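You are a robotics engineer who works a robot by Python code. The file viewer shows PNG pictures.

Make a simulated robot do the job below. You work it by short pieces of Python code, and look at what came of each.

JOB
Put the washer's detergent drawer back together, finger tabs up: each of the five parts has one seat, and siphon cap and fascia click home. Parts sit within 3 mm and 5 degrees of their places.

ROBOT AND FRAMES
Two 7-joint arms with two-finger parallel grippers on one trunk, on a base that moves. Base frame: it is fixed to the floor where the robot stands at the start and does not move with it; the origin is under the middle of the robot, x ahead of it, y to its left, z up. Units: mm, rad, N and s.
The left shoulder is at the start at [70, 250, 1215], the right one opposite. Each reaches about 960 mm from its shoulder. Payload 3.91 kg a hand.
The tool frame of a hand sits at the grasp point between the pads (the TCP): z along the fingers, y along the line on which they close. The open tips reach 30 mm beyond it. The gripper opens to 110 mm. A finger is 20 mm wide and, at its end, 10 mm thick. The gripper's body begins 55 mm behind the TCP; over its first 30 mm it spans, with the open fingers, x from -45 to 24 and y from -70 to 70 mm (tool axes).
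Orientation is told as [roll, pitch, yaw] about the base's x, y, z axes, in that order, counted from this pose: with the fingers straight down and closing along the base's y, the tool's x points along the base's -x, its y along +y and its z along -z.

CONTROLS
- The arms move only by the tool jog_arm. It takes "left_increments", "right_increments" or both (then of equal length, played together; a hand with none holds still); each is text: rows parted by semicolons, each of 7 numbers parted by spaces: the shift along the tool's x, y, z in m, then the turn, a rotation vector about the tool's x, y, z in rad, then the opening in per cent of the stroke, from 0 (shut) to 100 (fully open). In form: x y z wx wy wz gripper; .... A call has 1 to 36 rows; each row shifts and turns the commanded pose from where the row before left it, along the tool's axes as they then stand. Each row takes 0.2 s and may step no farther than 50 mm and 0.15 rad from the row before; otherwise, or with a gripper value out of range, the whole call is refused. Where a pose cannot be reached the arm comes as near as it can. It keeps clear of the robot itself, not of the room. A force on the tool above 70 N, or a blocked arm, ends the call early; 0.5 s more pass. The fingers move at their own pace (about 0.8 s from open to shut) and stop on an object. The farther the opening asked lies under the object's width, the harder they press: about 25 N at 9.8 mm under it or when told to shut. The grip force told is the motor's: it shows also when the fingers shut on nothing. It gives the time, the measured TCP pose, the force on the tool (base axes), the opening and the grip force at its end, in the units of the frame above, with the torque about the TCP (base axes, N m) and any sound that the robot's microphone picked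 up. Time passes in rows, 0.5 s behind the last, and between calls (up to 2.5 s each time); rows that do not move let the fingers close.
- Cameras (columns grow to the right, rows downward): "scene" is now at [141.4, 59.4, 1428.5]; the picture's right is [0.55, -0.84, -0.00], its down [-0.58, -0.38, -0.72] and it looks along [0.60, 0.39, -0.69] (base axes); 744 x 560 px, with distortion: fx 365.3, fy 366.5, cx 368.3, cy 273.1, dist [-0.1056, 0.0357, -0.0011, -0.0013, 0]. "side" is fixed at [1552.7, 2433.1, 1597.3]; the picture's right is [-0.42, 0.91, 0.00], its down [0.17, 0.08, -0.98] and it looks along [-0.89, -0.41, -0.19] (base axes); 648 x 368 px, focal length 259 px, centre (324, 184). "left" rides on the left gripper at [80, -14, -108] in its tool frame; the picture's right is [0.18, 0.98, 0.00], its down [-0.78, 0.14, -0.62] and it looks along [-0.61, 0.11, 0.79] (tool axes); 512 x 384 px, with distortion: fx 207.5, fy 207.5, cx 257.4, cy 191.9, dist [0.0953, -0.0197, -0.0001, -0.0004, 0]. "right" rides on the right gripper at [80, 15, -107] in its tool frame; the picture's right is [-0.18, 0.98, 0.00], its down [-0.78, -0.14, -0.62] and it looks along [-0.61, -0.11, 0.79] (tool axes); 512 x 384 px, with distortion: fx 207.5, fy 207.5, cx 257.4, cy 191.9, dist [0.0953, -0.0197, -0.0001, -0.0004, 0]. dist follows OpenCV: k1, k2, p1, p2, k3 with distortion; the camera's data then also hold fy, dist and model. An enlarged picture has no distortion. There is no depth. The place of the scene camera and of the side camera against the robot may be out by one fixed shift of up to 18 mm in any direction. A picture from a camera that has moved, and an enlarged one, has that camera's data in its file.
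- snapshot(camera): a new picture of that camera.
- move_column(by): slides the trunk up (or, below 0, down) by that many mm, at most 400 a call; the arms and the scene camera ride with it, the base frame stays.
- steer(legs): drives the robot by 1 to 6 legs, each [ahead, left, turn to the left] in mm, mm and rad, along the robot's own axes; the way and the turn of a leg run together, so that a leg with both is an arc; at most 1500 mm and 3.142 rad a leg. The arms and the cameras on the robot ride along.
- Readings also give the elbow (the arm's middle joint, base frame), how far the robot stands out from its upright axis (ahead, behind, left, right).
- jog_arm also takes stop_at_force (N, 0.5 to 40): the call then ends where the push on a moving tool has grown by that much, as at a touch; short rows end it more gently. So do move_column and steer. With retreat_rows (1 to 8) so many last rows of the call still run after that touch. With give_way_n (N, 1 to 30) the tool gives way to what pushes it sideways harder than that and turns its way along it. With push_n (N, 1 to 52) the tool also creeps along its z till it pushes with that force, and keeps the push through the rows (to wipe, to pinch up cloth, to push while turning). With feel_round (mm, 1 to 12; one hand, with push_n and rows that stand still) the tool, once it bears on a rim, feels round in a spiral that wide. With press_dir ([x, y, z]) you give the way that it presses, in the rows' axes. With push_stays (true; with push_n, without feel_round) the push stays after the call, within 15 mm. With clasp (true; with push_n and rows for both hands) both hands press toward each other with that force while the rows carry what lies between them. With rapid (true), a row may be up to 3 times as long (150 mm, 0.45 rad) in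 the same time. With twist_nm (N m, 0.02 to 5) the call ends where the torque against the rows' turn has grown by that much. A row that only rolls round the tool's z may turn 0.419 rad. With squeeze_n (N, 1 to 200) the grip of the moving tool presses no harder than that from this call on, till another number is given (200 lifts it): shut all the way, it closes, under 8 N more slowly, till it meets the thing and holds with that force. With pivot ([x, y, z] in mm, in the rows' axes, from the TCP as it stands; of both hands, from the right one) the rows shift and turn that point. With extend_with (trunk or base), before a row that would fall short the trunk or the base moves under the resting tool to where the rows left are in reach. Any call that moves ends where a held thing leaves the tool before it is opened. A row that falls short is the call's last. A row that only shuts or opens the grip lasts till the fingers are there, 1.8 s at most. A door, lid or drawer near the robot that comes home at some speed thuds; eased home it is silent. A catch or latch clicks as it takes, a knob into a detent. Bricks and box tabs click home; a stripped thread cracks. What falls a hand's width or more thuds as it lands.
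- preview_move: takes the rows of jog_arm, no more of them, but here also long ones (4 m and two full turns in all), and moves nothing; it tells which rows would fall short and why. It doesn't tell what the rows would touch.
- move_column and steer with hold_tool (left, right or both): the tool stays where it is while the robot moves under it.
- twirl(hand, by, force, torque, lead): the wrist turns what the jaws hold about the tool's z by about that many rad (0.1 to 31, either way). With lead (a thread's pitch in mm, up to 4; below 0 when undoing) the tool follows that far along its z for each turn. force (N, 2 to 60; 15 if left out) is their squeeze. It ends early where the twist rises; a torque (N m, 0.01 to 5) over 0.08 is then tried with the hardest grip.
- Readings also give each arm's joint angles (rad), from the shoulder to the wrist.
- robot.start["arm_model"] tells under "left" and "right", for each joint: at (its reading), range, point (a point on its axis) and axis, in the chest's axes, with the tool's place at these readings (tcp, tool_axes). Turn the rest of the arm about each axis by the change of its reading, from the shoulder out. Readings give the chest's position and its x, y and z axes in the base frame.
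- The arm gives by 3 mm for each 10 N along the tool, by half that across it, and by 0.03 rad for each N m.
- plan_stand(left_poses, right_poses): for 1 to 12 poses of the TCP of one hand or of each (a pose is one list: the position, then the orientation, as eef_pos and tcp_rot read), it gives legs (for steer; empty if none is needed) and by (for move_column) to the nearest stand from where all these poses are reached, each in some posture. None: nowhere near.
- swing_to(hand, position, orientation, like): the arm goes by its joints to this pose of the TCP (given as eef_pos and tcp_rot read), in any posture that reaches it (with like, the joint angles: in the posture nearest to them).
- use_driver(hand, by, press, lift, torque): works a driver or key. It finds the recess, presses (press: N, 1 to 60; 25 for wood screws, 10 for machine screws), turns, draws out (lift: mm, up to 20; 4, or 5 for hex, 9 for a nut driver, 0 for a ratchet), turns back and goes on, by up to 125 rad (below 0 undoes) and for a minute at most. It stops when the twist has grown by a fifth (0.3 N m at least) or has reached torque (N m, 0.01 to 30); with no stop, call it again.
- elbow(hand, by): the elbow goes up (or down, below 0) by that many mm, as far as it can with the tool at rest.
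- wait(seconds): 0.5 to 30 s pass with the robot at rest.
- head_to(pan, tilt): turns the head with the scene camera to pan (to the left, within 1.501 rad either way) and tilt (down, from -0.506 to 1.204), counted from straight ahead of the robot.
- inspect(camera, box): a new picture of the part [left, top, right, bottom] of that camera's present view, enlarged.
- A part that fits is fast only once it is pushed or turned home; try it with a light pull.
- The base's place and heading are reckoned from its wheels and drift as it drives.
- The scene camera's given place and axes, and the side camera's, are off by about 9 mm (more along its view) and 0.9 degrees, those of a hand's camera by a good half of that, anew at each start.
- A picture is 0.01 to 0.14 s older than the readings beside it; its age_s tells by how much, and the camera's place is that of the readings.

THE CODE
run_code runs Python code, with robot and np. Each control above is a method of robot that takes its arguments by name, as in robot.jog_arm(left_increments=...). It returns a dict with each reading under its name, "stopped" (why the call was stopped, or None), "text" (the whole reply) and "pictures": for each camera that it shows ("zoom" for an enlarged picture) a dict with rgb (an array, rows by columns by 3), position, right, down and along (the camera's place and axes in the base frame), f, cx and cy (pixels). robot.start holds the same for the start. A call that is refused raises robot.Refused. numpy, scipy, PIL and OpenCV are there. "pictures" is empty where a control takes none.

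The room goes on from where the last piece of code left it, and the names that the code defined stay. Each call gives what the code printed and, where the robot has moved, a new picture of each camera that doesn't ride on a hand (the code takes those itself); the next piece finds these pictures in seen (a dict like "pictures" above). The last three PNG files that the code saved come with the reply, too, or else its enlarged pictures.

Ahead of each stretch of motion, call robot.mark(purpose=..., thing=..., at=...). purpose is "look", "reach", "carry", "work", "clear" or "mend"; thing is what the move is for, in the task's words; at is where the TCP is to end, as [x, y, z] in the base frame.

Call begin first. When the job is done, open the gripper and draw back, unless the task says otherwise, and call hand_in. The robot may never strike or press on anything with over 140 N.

Request:
begin()

```text
The code runs in /workdir/runs/start0.
time_s: 0.0
left_eef_pos: [368.6, 516.3, 1219.4]
left_tcp_rot: [0.001, 0.0, 0.001]
left_force: [-0.7, -0.9, -0.3]
left_moment: [-0.01, -0.04, 0.01]
left_gripper_width: 110.2
left_gripper_force: 0.1
left_joint angles: [0.456, 2.063, -0.23, 2.026, 2.082, -1.604, 0.297]
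left_elbow: [3.5, 606.8, 1389.9]
right_eef_pos: [423.1, 8.3, 1211.1]
right_tcp_rot: [-0.001, 0.003, 0.0]
right_force: [0.2, -0.2, 0.4]
right_moment: [0.02, 0.0, 0.0]
right_gripper_width: 110.2
right_gripper_force: 0.0
right_joint angles: [1.684, 0.267, -1.168, 1.93, -1.304, 1.93, -1.408]
right_elbow: [456.8, -336.9, 1265.4]
trunk travel left (down, up): [-650.0, 290.0]
robot x, y, heading: [-2.4, -2.5, 0.002]
stands out: [529.0, 290.0, 688.0, 408.0]
chest position: [3.1, 1.7, 1214.5]
chest axes: [[1.0, 0.0, -0.0028], [0.0, 1.0, -0.0017], [0.0028, 0.0017, 1.0]]
head pan, tilt: [0.578, 0.764]
at 0 s; pictures: scene, side
```

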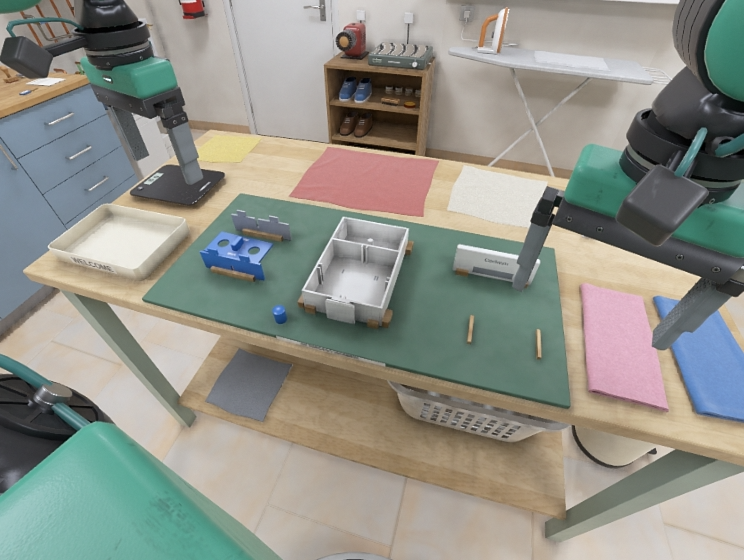

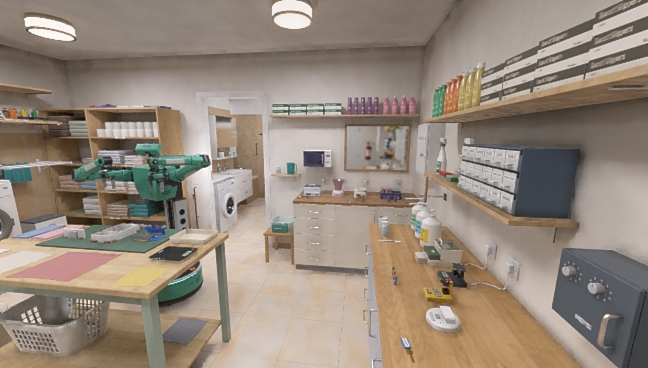

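```python
from PIL import Image
import cv2, json
print(robot.start.keys())
print(robot.start['arm_model'])
def sv(p,name):
    Image.fromarray(np.asarray(p['rgb']).astype(np.uint8)).save(name)
P={}
for nm,box in [('a',[180,190,320,330]),('b',[280,200,430,340]),('c',[430,220,570,380])]:
    r=robot.inspect(camera='scene',box=box)
    p=r['pictures']['zoom'];P[nm]=p
    print({k:v for k,v in p.items() if k!='rgb'},p['rgb'].shape)
    sv(p,nm+'.png')
```

```text
dict_keys(['stopped', 'text', 'time_s', 'left_eef_pos', 'left_tcp_rot', 'left_force', 'left_moment', 'left_gripper_width', 'left_gripper_force', 'left_joint angles', 'left_elbow', 'right_eef_pos', 'right_tcp_rot', 'right_force', 'right_moment', 'right_gripper_width', 'right_gripper_force', 'right_joint angles', 'right_elbow', 'trunk travel left (down, up)', 'robot x, y, heading', 'stands out', 'chest position', 'chest axes', 'head pan, tilt', 'pictures', 'arm_model'])
{'left': {'at': [0.45536, 2.06333, -0.23056, 2.02685, 2.08148, -1.60378, 0.29601], 'range': [[-1.15192, 2.96706], [-0.40143, 2.56563], [-2.56563, 2.56563], [0.03491, 2.51327], [-2.86234, 2.86234], [-2.00713, 2.00713], [-3.00197, 3.00197]], 'point': [[66.6, 172.4, 0.8], [66.6, 248.0, 0.9], [41.5, 353.6, 52.0], [2.2, 602.3, 176.2], [120.1, 584.6, 190.4], [360.7, 511.3, 199.7], [360.9, 511.5, 144.7]], 'axis': [[0.0, -1.0, -0.0017], [0.8969, -0.0007, 0.4422], [0.2091, -0.8804, -0.4256], [0.1744, 0.4619, -0.8697], [-0.956, 0.2911, -0.0371], [-0.2911, -0.9567, -0.0043], [-0.0052, -0.0029, 1.0]], 'slides': [False, False, False, False, False, False, False], 'tcp': [361.7, 511.9, 9.7], 'tool_axes': [[-1.0, -0.0006, -0.0052], [-0.0006, 1.0, 0.0029], [0.0052, 0.0029, -1.0]]}, 'right': {'at': [1.68442, 0.26721, -1.16763, 1.92946, -1.30324, 1.93051, -1.40831], 'range':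 [[-1.15192, 2.96706], [-0.40143, 2.56563], [-2.56563, 2.56563], [0.03491, 2.51327], [-2.86234, 2.86234], [-2.00713, 2.00713], [-3.00197, 3.00197]], 'point': [[66.6, -176.4, 0.2], [66.6, -252.0, 0.1], [181.6, -283.7, 13.5], [453.7, -340.0, 53.1], [454.9, -229.5, 100.0], [416.4, 2.7, 188.9], [416.7, 2.9, 133.9]], 'axis': [[0.0, -1.0, -0.0017], [0.1162, 0.0017, -0.9932], [0.958, -0.2642, 0.1116], [-0.2097, -0.3799, 0.901], [-0.1531, 0.9228, 0.3535], [-0.9868, -0.1619, -0.0046], [0.0043, 0.0023, -1.0]], 'slides': [False, False, False, False, False, False, False], 'tcp': [417.2, 3.2, -1.1], 'tool_axes': [[-1.0, -0.0001, -0.0043], [-0.0001, 1.0, 0.0023], [0.0043, 0.0023, -1.0]]}}
{'position': array([ 141.4,   59.4, 1428.5]), 'right': array([ 5.466e-01, -8.374e-01, -1.000e-04]), 'down': array([-0.5819, -0.3798, -0.7192]), 'along': array([ 0.6022,  0.3932, -0.6948]), 'f': 1434.9, 'cx': 847.6, 'cy': 334.5, 'age_s': 0.034} (564, 744, 3)
{'position': array([ 141.4,   59.4, 1428.5]), 'right': array([ 5.466e-01, -8.374e-01, -1.000e-04]), 'down': array([-0.5819, -0.3798, -0.7192]), 'along': array([ 0.6022,  0.3932, -0.6948]), 'f': 1464.1, 'cx': 425.9, 'cy': 294.3, 'age_s': 0.034} (564, 744, 3)
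{'position': array([ 141.4,   59.4, 1428.5]), 'right': array([ 5.466e-01, -8.374e-01, -1.000e-04]), 'down': array([-0.5819, -0.3798, -0.7192]), 'along': array([ 0.6022,  0.3932, -0.6948]), 'f': 1242.8, 'cx': -91.5, 'cy': 185.8, 'age_s': 0.034} (564, 744, 3)
at 0 s; pictures: a.png, b.png, c.png
```

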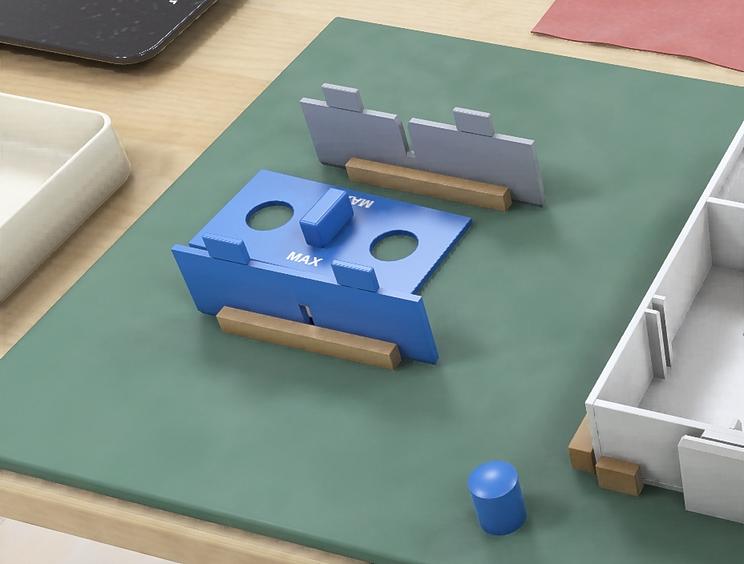

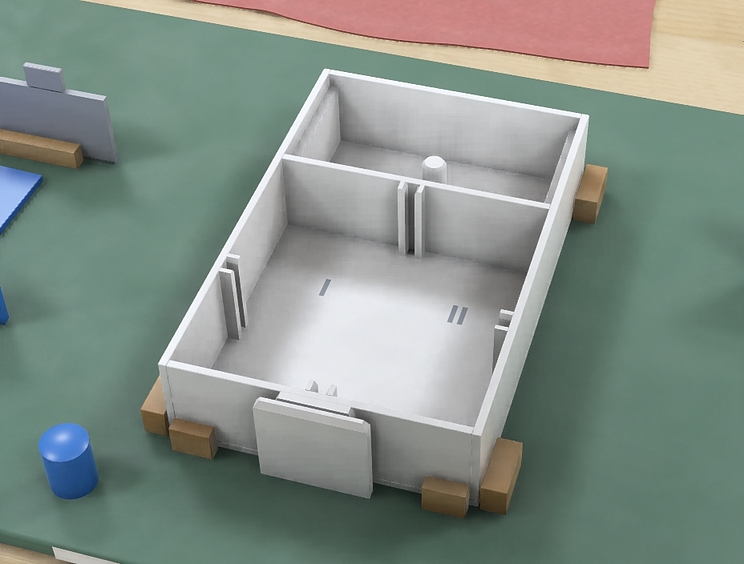

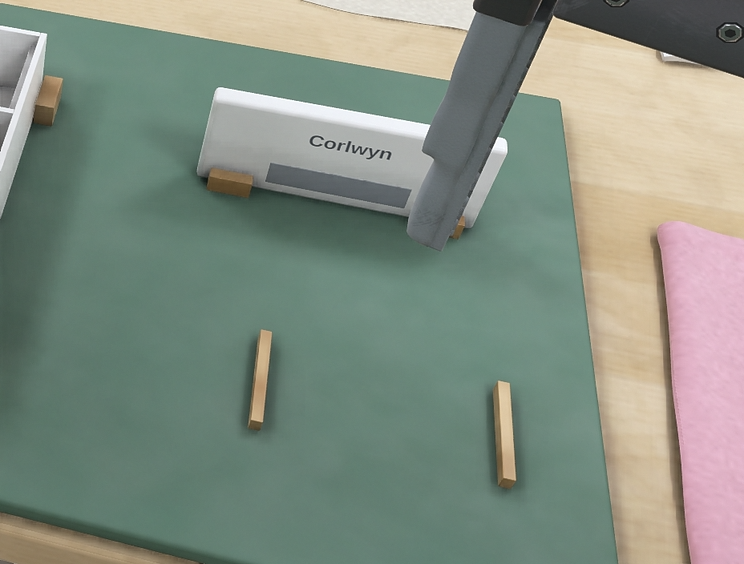

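```python
for c in ['left','right']:
    r=robot.snapshot(camera=c)
    p=r['pictures'][c];P[c+'0']=p
    print({k:v for k,v in p.items() if k!='rgb'},p['rgb'].shape)
    sv(p,c+'0.png')
r=robot.inspect(camera='side',box=[20,200,200,270]);P['side']=r['pictures']['zoom'];sv(P['side'],'s.png')
print({k:v for k,v in P['side'].items() if k!='rgb'})
print({k:v for k,v in robot.start['pictures']['scene'].items() if k!='rgb'})
```

```text
{'position': array([ 288.3,  501.6, 1327.5]), 'right': array([-1.784e-01,  9.840e-01,  9.000e-04]), 'down': array([0.7759, 0.1401, 0.6151]), 'along': array([ 0.6051,  0.1104, -0.7885]), 'f': 207.5, 'cx': 257.4, 'cy': 191.9, 'fy': 207.5, 'dist': array([ 0.0953, -0.0197, -0.0001, -0.0004,  0.    ]), 'model': 'radial', 'age_s': 0.026} (384, 512, 3)
{'position': array([ 344.5,   21.6, 1316.2]), 'right': array([ 1.779e-01,  9.840e-01, -4.000e-04]), 'down': array([ 0.7764, -0.1401,  0.6145]), 'along': array([ 0.6046, -0.1096, -0.789 ]), 'f': 207.5, 'cx': 257.4, 'cy': 191.9, 'fy': 207.5, 'dist': array([ 0.0953, -0.0197, -0.0001, -0.0004,  0.    ]), 'model': 'radial', 'age_s': 0.045} (384, 512, 3)
{'position': array([1552.7, 2433.1, 1597.3]), 'right': array([-0.4192,  0.9079,  0.    ]), 'down': array([ 0.169 ,  0.078 , -0.9825]), 'along': array([-0.892 , -0.4119, -0.1862]), 'f': 933.3, 'cx': 1094.4, 'cy': 0.4, 'age_s': 0.03}
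{'position': array([ 141.4,   59.4, 1428.5]), 'right': array([ 5.466e-01, -8.374e-01, -1.000e-04]), 'down': array([-0.5819, -0.3798, -0.7192]), 'along': array([ 0.6022,  0.3932, -0.6948]), 'f': 365.3, 'cx': 368.3, 'cy': 273.1, 'fy': 366.5, 'dist': array([-0.1056,  0.0357, -0.0011, -0.0013,  0.    ]), 'model': 'radial', 'age_s': 0.034}
at 0 s; pictures: left0.png, right0.png, s.png
```

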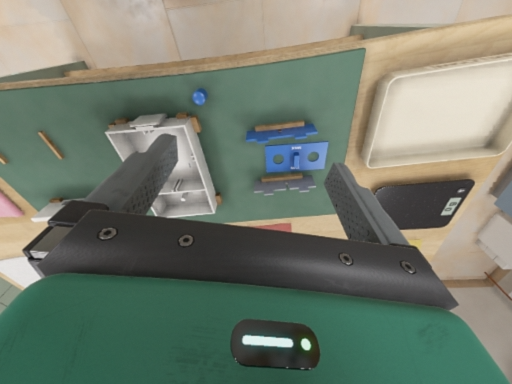

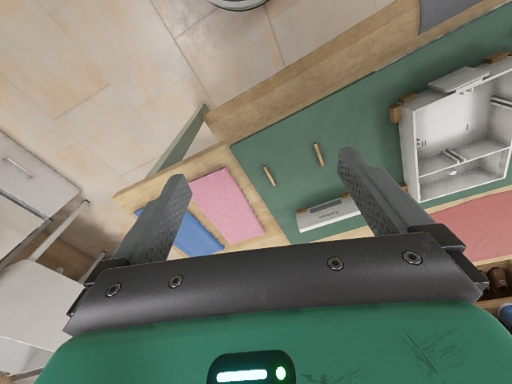

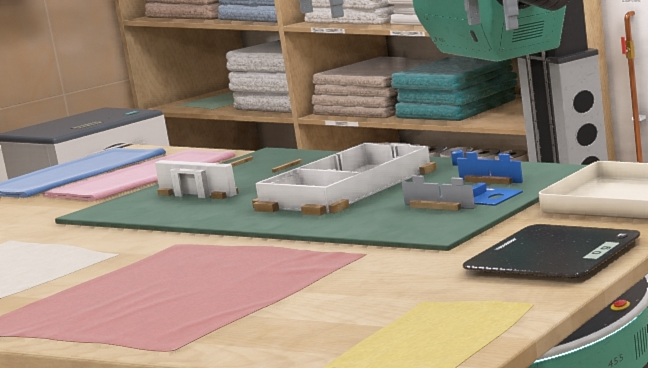

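```python
def zoom(cam,box,nm):
    r=robot.inspect(camera=cam,box=box);p=r['pictures']['zoom'];P[nm]=p;sv(p,nm+'.png')
    print(nm,{k:v for k,v in p.items() if k in('f','cx','cy')},p['rgb'].shape)
    return p
zoom('side',[58,235,92,262],'s1')
zoom('side',[85,232,145,266],'s2')
zoom('side',[125,235,172,262],'s3')
```

```text
s1 {'f': 3533.6, 'cx': 3717.8, 'cy': -695.1} (368, 648, 3)
s2 {'f': 2800.0, 'cx': 2581.2, 'cy': -518.0} (368, 648, 3)
s3 {'f': 3533.6, 'cx': 2716.0, 'cy': -695.1} (368, 648, 3)
at 0 s; pictures: s1.png, s2.png, s3.png
```

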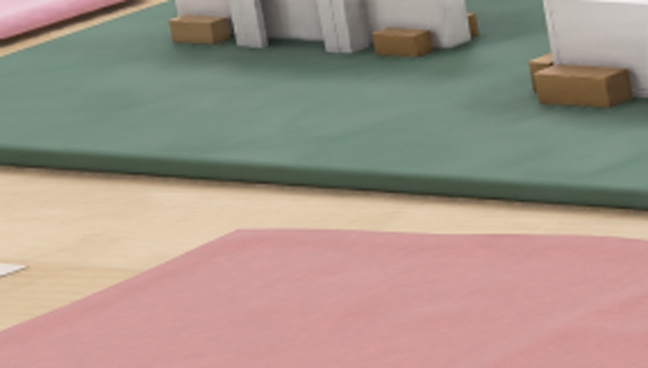

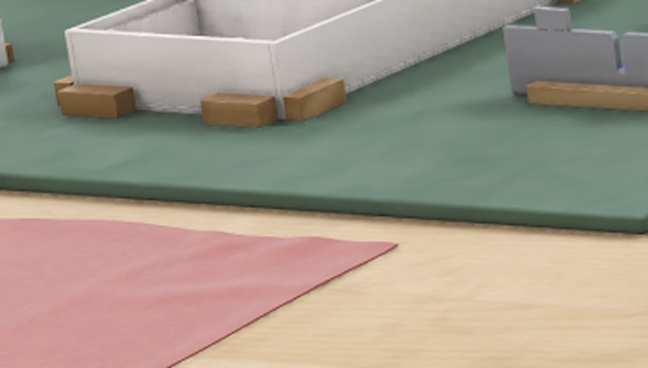

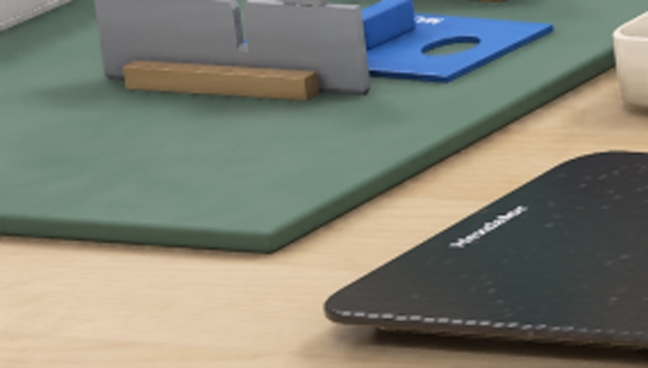

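```python
zoom('left',[230,110,350,200],'l1')
zoom('left',[90,80,250,225],'l2')
zoom('right',[380,45,512,210],'r1')
```

```text
l1 {'f': 897.3, 'cx': 118.2, 'cy': 348.9} (384, 512, 3)
l2 {'f': 560.4, 'cx': 480.5, 'cy': 294.8} (384, 512, 3)
r1 {'f': 510.3, 'cx': -88.1, 'cy': 340.6} (384, 512, 3)
at 0 s; pictures: l1.png, l2.png, r1.png
```

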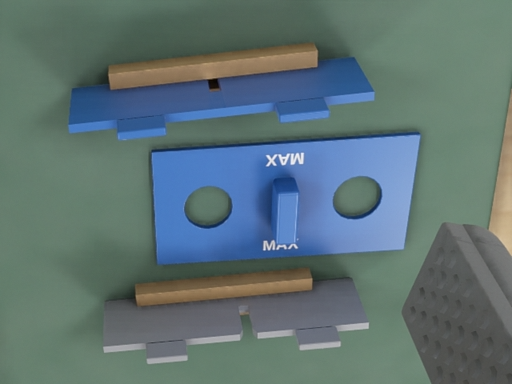

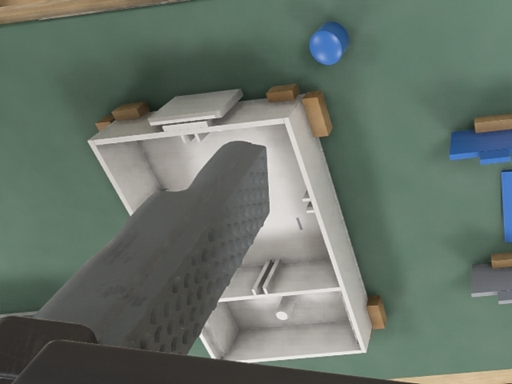

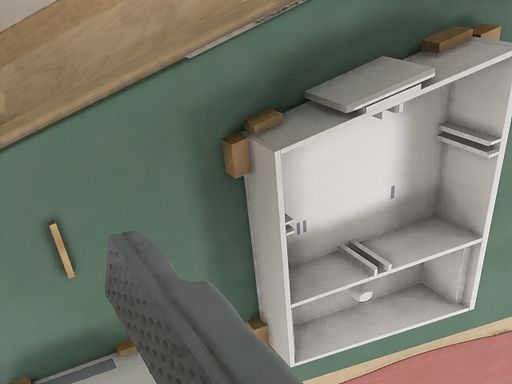

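```python
zoom('side',[55,218,95,243],'s1')
zoom('scene',[270,325,395,380],'lab')
zoom('scene',[310,280,380,335],'front')
```

```text
s1 {'f': 3816.3, 'cx': 3989.3, 'cy': -500.5} (368, 648, 3)
lab {'f': 2141.1, 'cx': 585.3, 'cy': -187.5} (564, 744, 3)
front {'f': 3736.4, 'cx': 611.5, 'cy': -70.7} (564, 744, 3)
at 0 s; pictures: s1.png, lab.png, front.png
```

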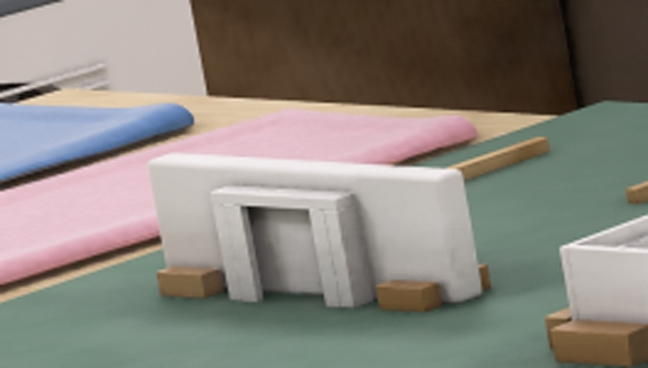

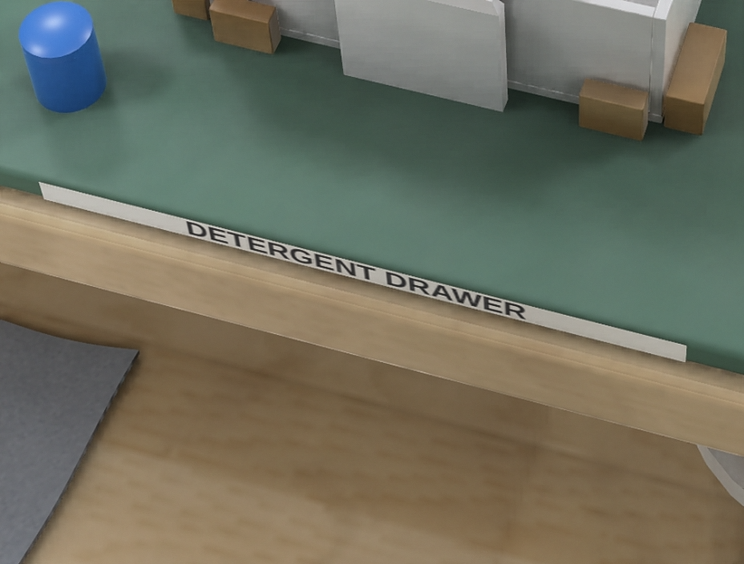

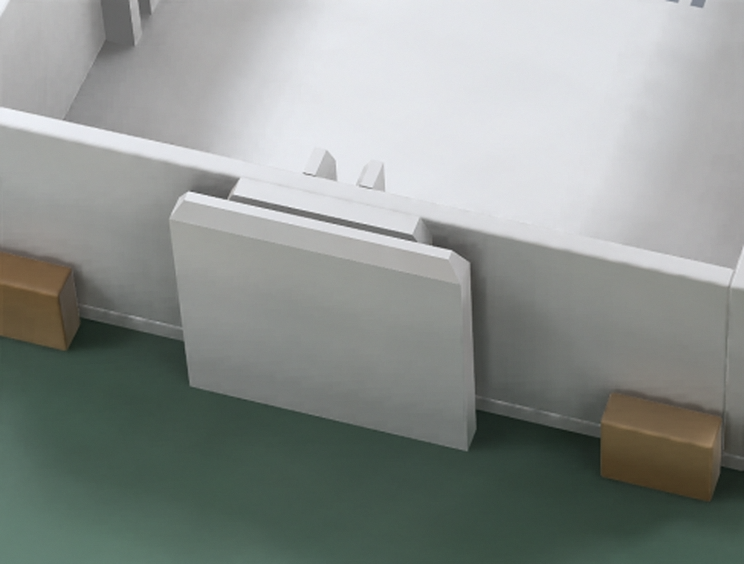

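```python
zoom('scene',[325,210,420,275],'rear')
zoom('right',[285,185,370,245],'rf')
zoom('scene',[255,290,310,335],'cap')
```

```text
rear {'f': 2848.8, 'cx': 338.7, 'cy': 521.3} (564, 744, 3)
rf {'f': 1286.7, 'cx': -169.9, 'cy': 49.8} (384, 512, 3)
cap {'f': 4521.8, 'cx': 1443.1, 'cy': -209.7} (564, 744, 3)
at 0 s; pictures: rear.png, rf.png, cap.png
```

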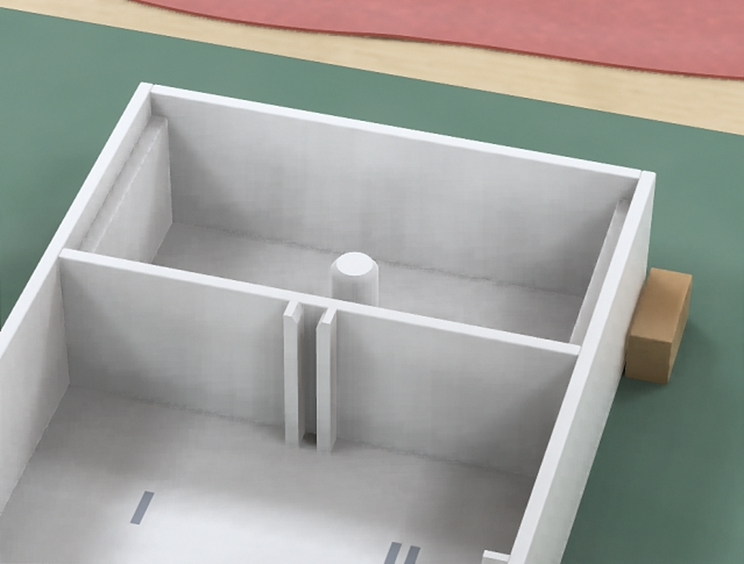

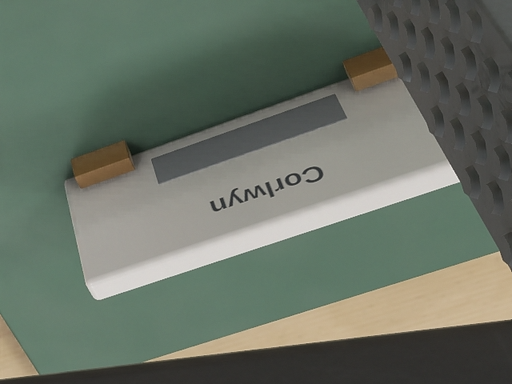

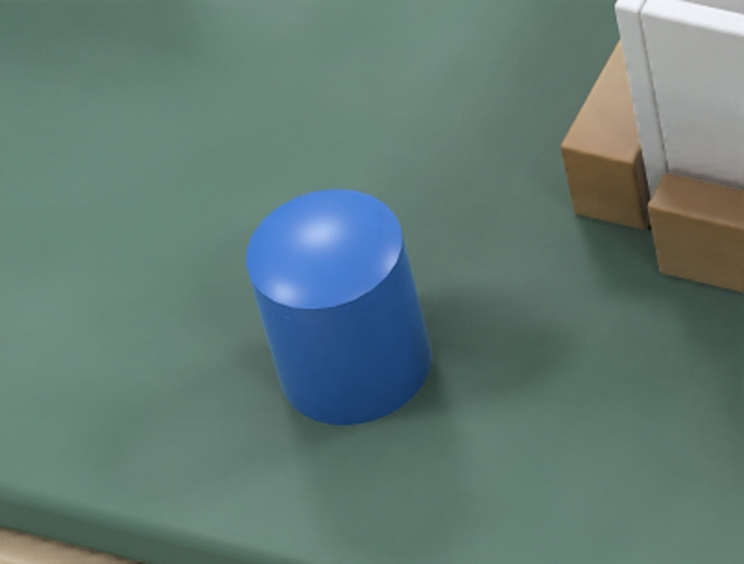

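```python
np.set_printoptions(precision=2,suppress=True)
def ray(p,u,v):
    if 'dist' in p and p.get('dist') is not None:
        K=np.array([[p['f'],0,p['cx']],[0,p.get('fy',p['f']),p['cy']],[0,0,1]])
        x,y=cv2.undistortPoints(np.array([[[u,v]]],float),K,np.array(p['dist'],float))[0,0]
    else:
        x=(u-p['cx'])/p['f'];y=(v-p['cy'])/p['f']
    d=np.array(p['along'])+x*np.array(p['right'])+y*np.array(p['down'])
    return np.array(p['position'],float),d/np.linalg.norm(d)
def tri(obs):
    A=np.zeros((3,3));b=np.zeros(3);R=[]
    for nm,u,v in obs:
        o,d=ray(P[nm],u,v);M=np.eye(3)-np.outer(d,d);A+=M;b+=M@o;R.append((o,M))
    x=np.linalg.solve(A,b)
    return x,[round(float(np.linalg.norm(M@(x-o))),1) for o,M in R]
def onz(nm,u,v,z):
    o,d=ray(P[nm] if isinstance(nm,str) else nm,u,v);return o+d*(z-o[2])/d[2]
for n,o in dict(FL=[('b',160,361),('l2',290,118)],FR=[('b',481,433),('l2',88,141),('r1',274,151)],BL=[('b',325,69),('l2',366,352),('r1',474,309)],BR=[('b',589,115),('r1',290,367)],pipe=[('b',434,162),('l2',282,315),('r1',366,296)],
  FRh=[('l2',88,141),('r1',274,151)],BLh=[('l2',366,352),('r1',474,309)],pipeh=[('l2',282,315),('r1',366,296)],
  cap=[('a',493,479),('l2',326,47)],
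  lidBL=[('a',263,170),('l1',405,249)],lidBR=[('a',472,217),('l1',158,264)],
  blueTL=[('a',171,248),('l1',374,93)],blueTR=[('a',420,301),('l1',69,125)],
  greyTL=[('a',300,102),('l1',368,322)],greyTR=[('a',534,145),('l1',104,346)]).items():
    print(n,*tri(o))
```

```text
FL [447.76 400.43 958.37] [1.3, 1.3]
FR [498.68 257.79 948.13] [6.3, 5.3, 7.3]
BL [672.66 463.91 949.69] [10.0, 7.0, 8.4]
BR [765.13 353.2  909.64] [3.0, 3.0]
pipe [655.94 382.2  932.09] [8.8, 6.6, 7.9]
FRh [500.64 253.84 944.58] [5.0, 5.0]
BLh [677.48 460.98 942.62] [5.0, 5.0]
pipeh [659.9  378.7  925.77] [5.0, 5.0]
cap [403.05 419.49 936.84] [0.1, 0.1]
lidBL [502.77 690.89 931.27] [0.8, 0.8]
lidBR [539.97 568.33 924.87] [2.2, 2.2]
blueTL [411.15 632.76 967.99] [1.3, 1.3]
blueTR [453.63 509.83 959.7 ] [0.8, 0.8]
greyTL [523.91 668.73 972.97] [1.5, 1.5]
greyTR [572.23 544.99 962.04] [3.2, 3.2]
at 0 s; pictures: none, as the robot has not moved
```

```python
import time,pickle
def mosaic(cam,box,nm,k=5.0):
    W,H={'scene':(744,560),'side':(648,368)}.get(cam,(512,384))
    tw,th=W/k/1.15,H/k/1.15
    nx=max(1,int(np.ceil((box[2]-box[0])/tw)));ny=max(1,int(np.ceil((box[3]-box[1])/th)))
    xs=np.linspace(box[0],box[2],nx+1);ys=np.linspace(box[1],box[3],ny+1)
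    T=[]
    for i in range(nx):
        for j in range(ny):
            cx=(xs[i]+xs[i+1])/2;cy=(ys[j]+ys[j+1])/2
            b=[max(0,cx-W/k/2),max(0,cy-H/k/2),min(W,cx+W/k/2),min(H,cy+H/k/2)]
            r=robot.inspect(camera=cam,box=[int(round(x)) for x in b]);T.append(r['pictures']['zoom'])
    f={'scene':365.3,'side':259.}.get(cam,207.5)*k
    x0=min(-t['cx']/t['f'] for t in T);x1=max((t['rgb'].shape[1]-t['cx'])/t['f'] for t in T)
    y0=min(-t['cy']/t['f'] for t in T);y1=max((t['rgb'].shape[0]-t['cy'])/t['f'] for t in T)
    w=int((x1-x0)*f);h=int((y1-y0)*f);cx=-x0*f;cy=-y0*f
    acc=np.zeros((h,w,3),np.float32);ws=np.zeros((h,w),np.float32)
    for t in T:
        s=f/t['f'];M=np.array([[s,0,cx-s*t['cx']],[0,s,cy-s*t['cy']]])
        hh,ww=t['rgb'].shape[:2]
        wt=np.outer(np.minimum(np.arange(hh),np.arange(hh)[::-1]),np.minimum(np.arange(ww),np.arange(ww)[::-1])).astype(np.float32)
        a=cv2.warpAffine(np.asarray(t['rgb'],np.float32),M,(w,h),flags=cv2.INTER_CUBIC,borderMode=cv2.BORDER_REPLICATE);b=cv2.warpAffine(wt,M,(w,h))
        acc+=a*b[...,None];ws+=b
    img=np.clip(acc/np.maximum(ws,1e-6)[...,None],0,255).astype(np.uint8)
    p=dict(rgb=img,f=f,cx=cx,cy=cy,cam=cam,**{q:np.array(T[0][q],float) for q in('position','right','down','along')})
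    p['read']={q:v for q,v in r.items() if q not in('pictures','text')}
    P[nm]=p
    print(nm,len(T),img.shape,'f',f,'spread',np.ptp([t['position'] for t in T],axis=0))
    return p
t=time.time()
sv(mosaic('scene',[135,185,580,415],'S0',5),'S0.png')
sv(mosaic('left',[0,40,380,230],'L0',5),'L0.png')
sv(mosaic('right',[220,0,512,250],'R0',5),'R0.png')
mosaic('side',[30,218,180,250],'D0',6)
print(time.time()-t,P['L0']['read'])
```

```text
S0 12 (1420, 2562, 3) f 1826.5 spread [0. 0. 0.]
L0 15 (992, 1886, 3) f 1037.5 spread [0. 0. 0.]
R0 16 (1238, 1480, 3) f 1037.5 spread [0. 0. 0.]
D0 2 (371, 1097, 3) f 1554.0 spread [0. 0. 0.]
33.114195108413696 {'stopped': None, '5.01 times; it has an f, cx and cy of its own': ''}
at 0 s; pictures: L0.png, R0.png
```

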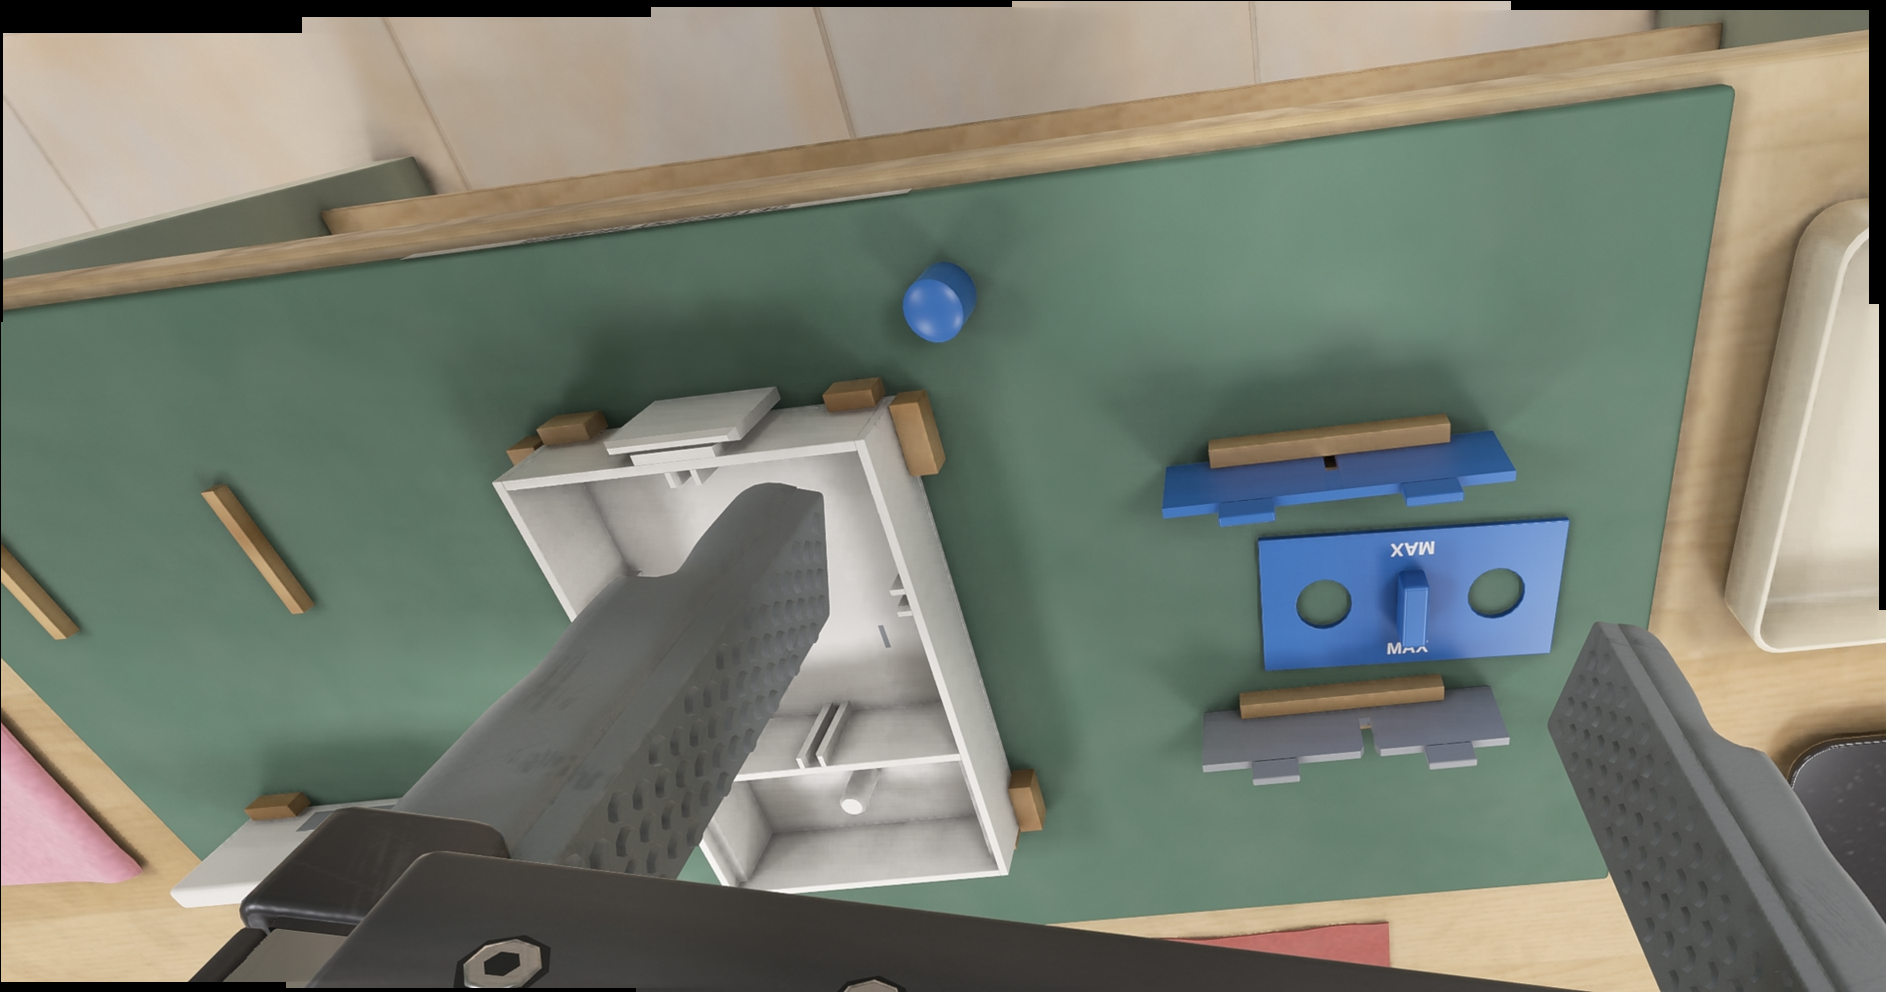

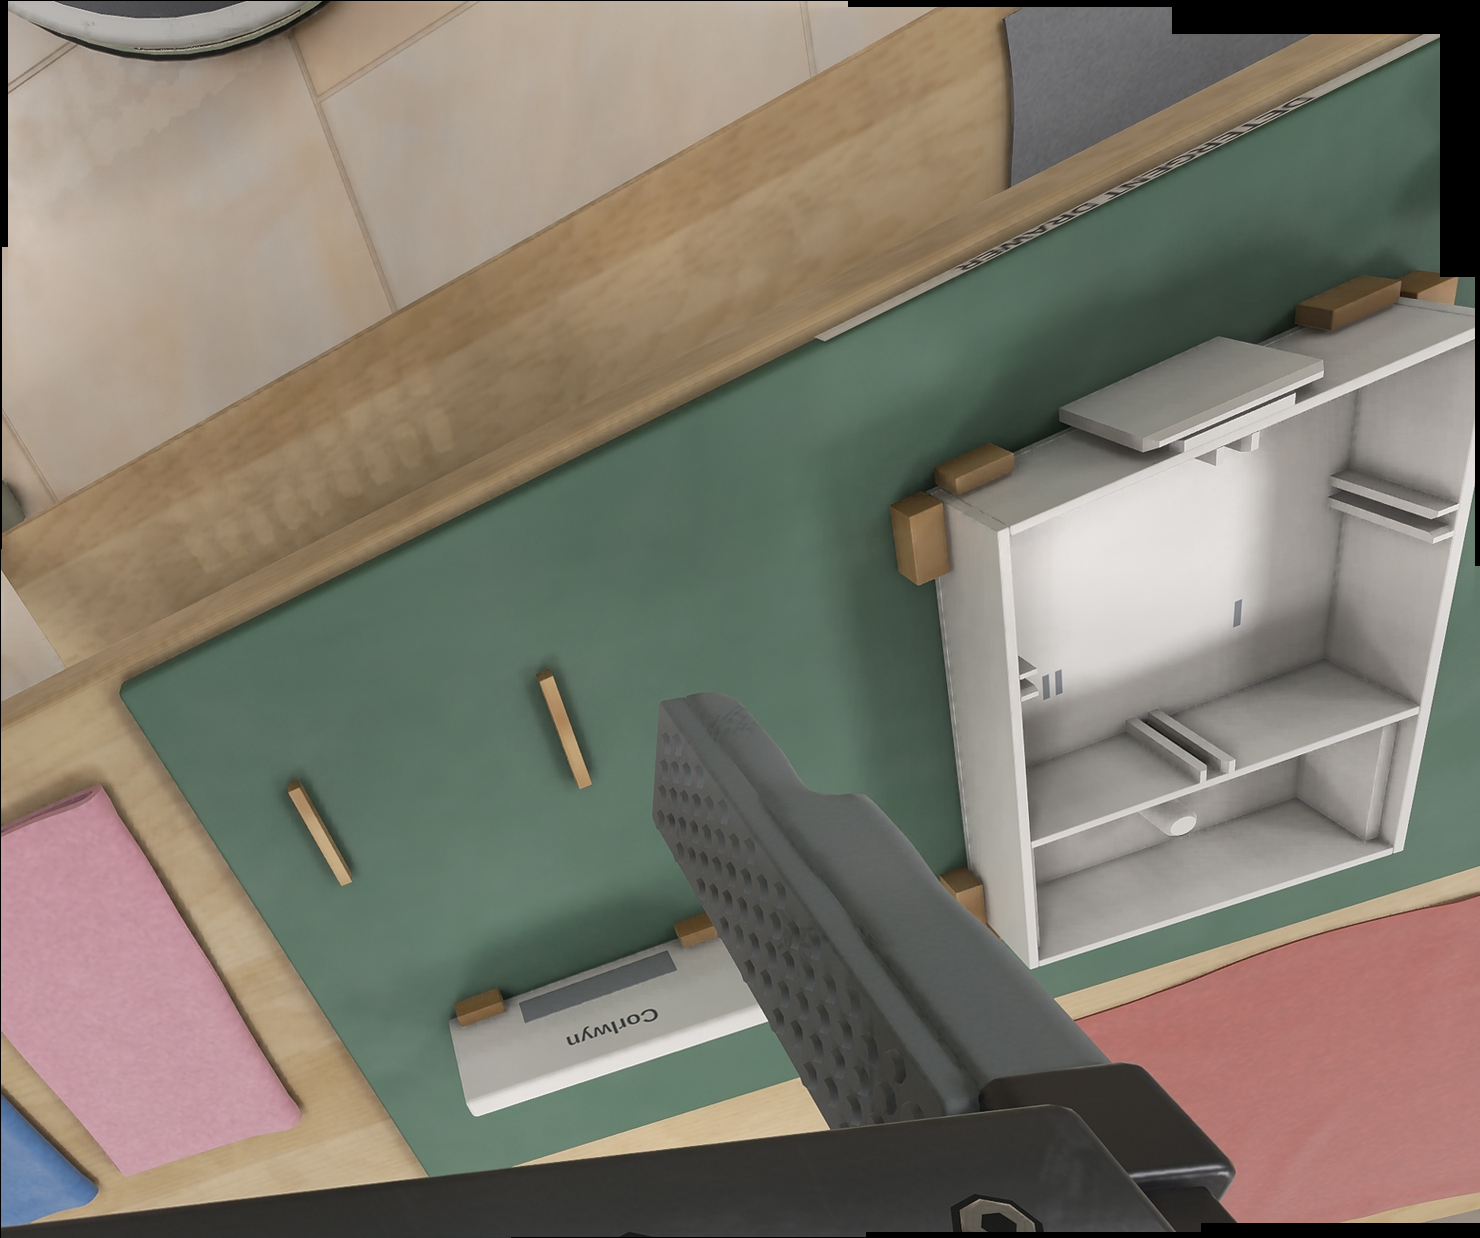

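```python
def crop(nm,box,out,s=1.0,img=None):
    im=P[nm]['rgb'] if img is None else img
    c=im[box[1]:box[3],box[0]:box[2]]
    if s!=1: c=cv2.resize(c,None,fx=s,fy=s,interpolation=cv2.INTER_CUBIC if s>1 else cv2.INTER_AREA)
    Image.fromarray(c).save(out)
crop('S0',[0,0,1600,1000],'c1.png')
crop('S0',[1500,300,2562,1400],'c2.png')
sv(P['D0'],'c3.png')
```

```text
at 0 s; pictures: c1.png, c2.png, c3.png
```

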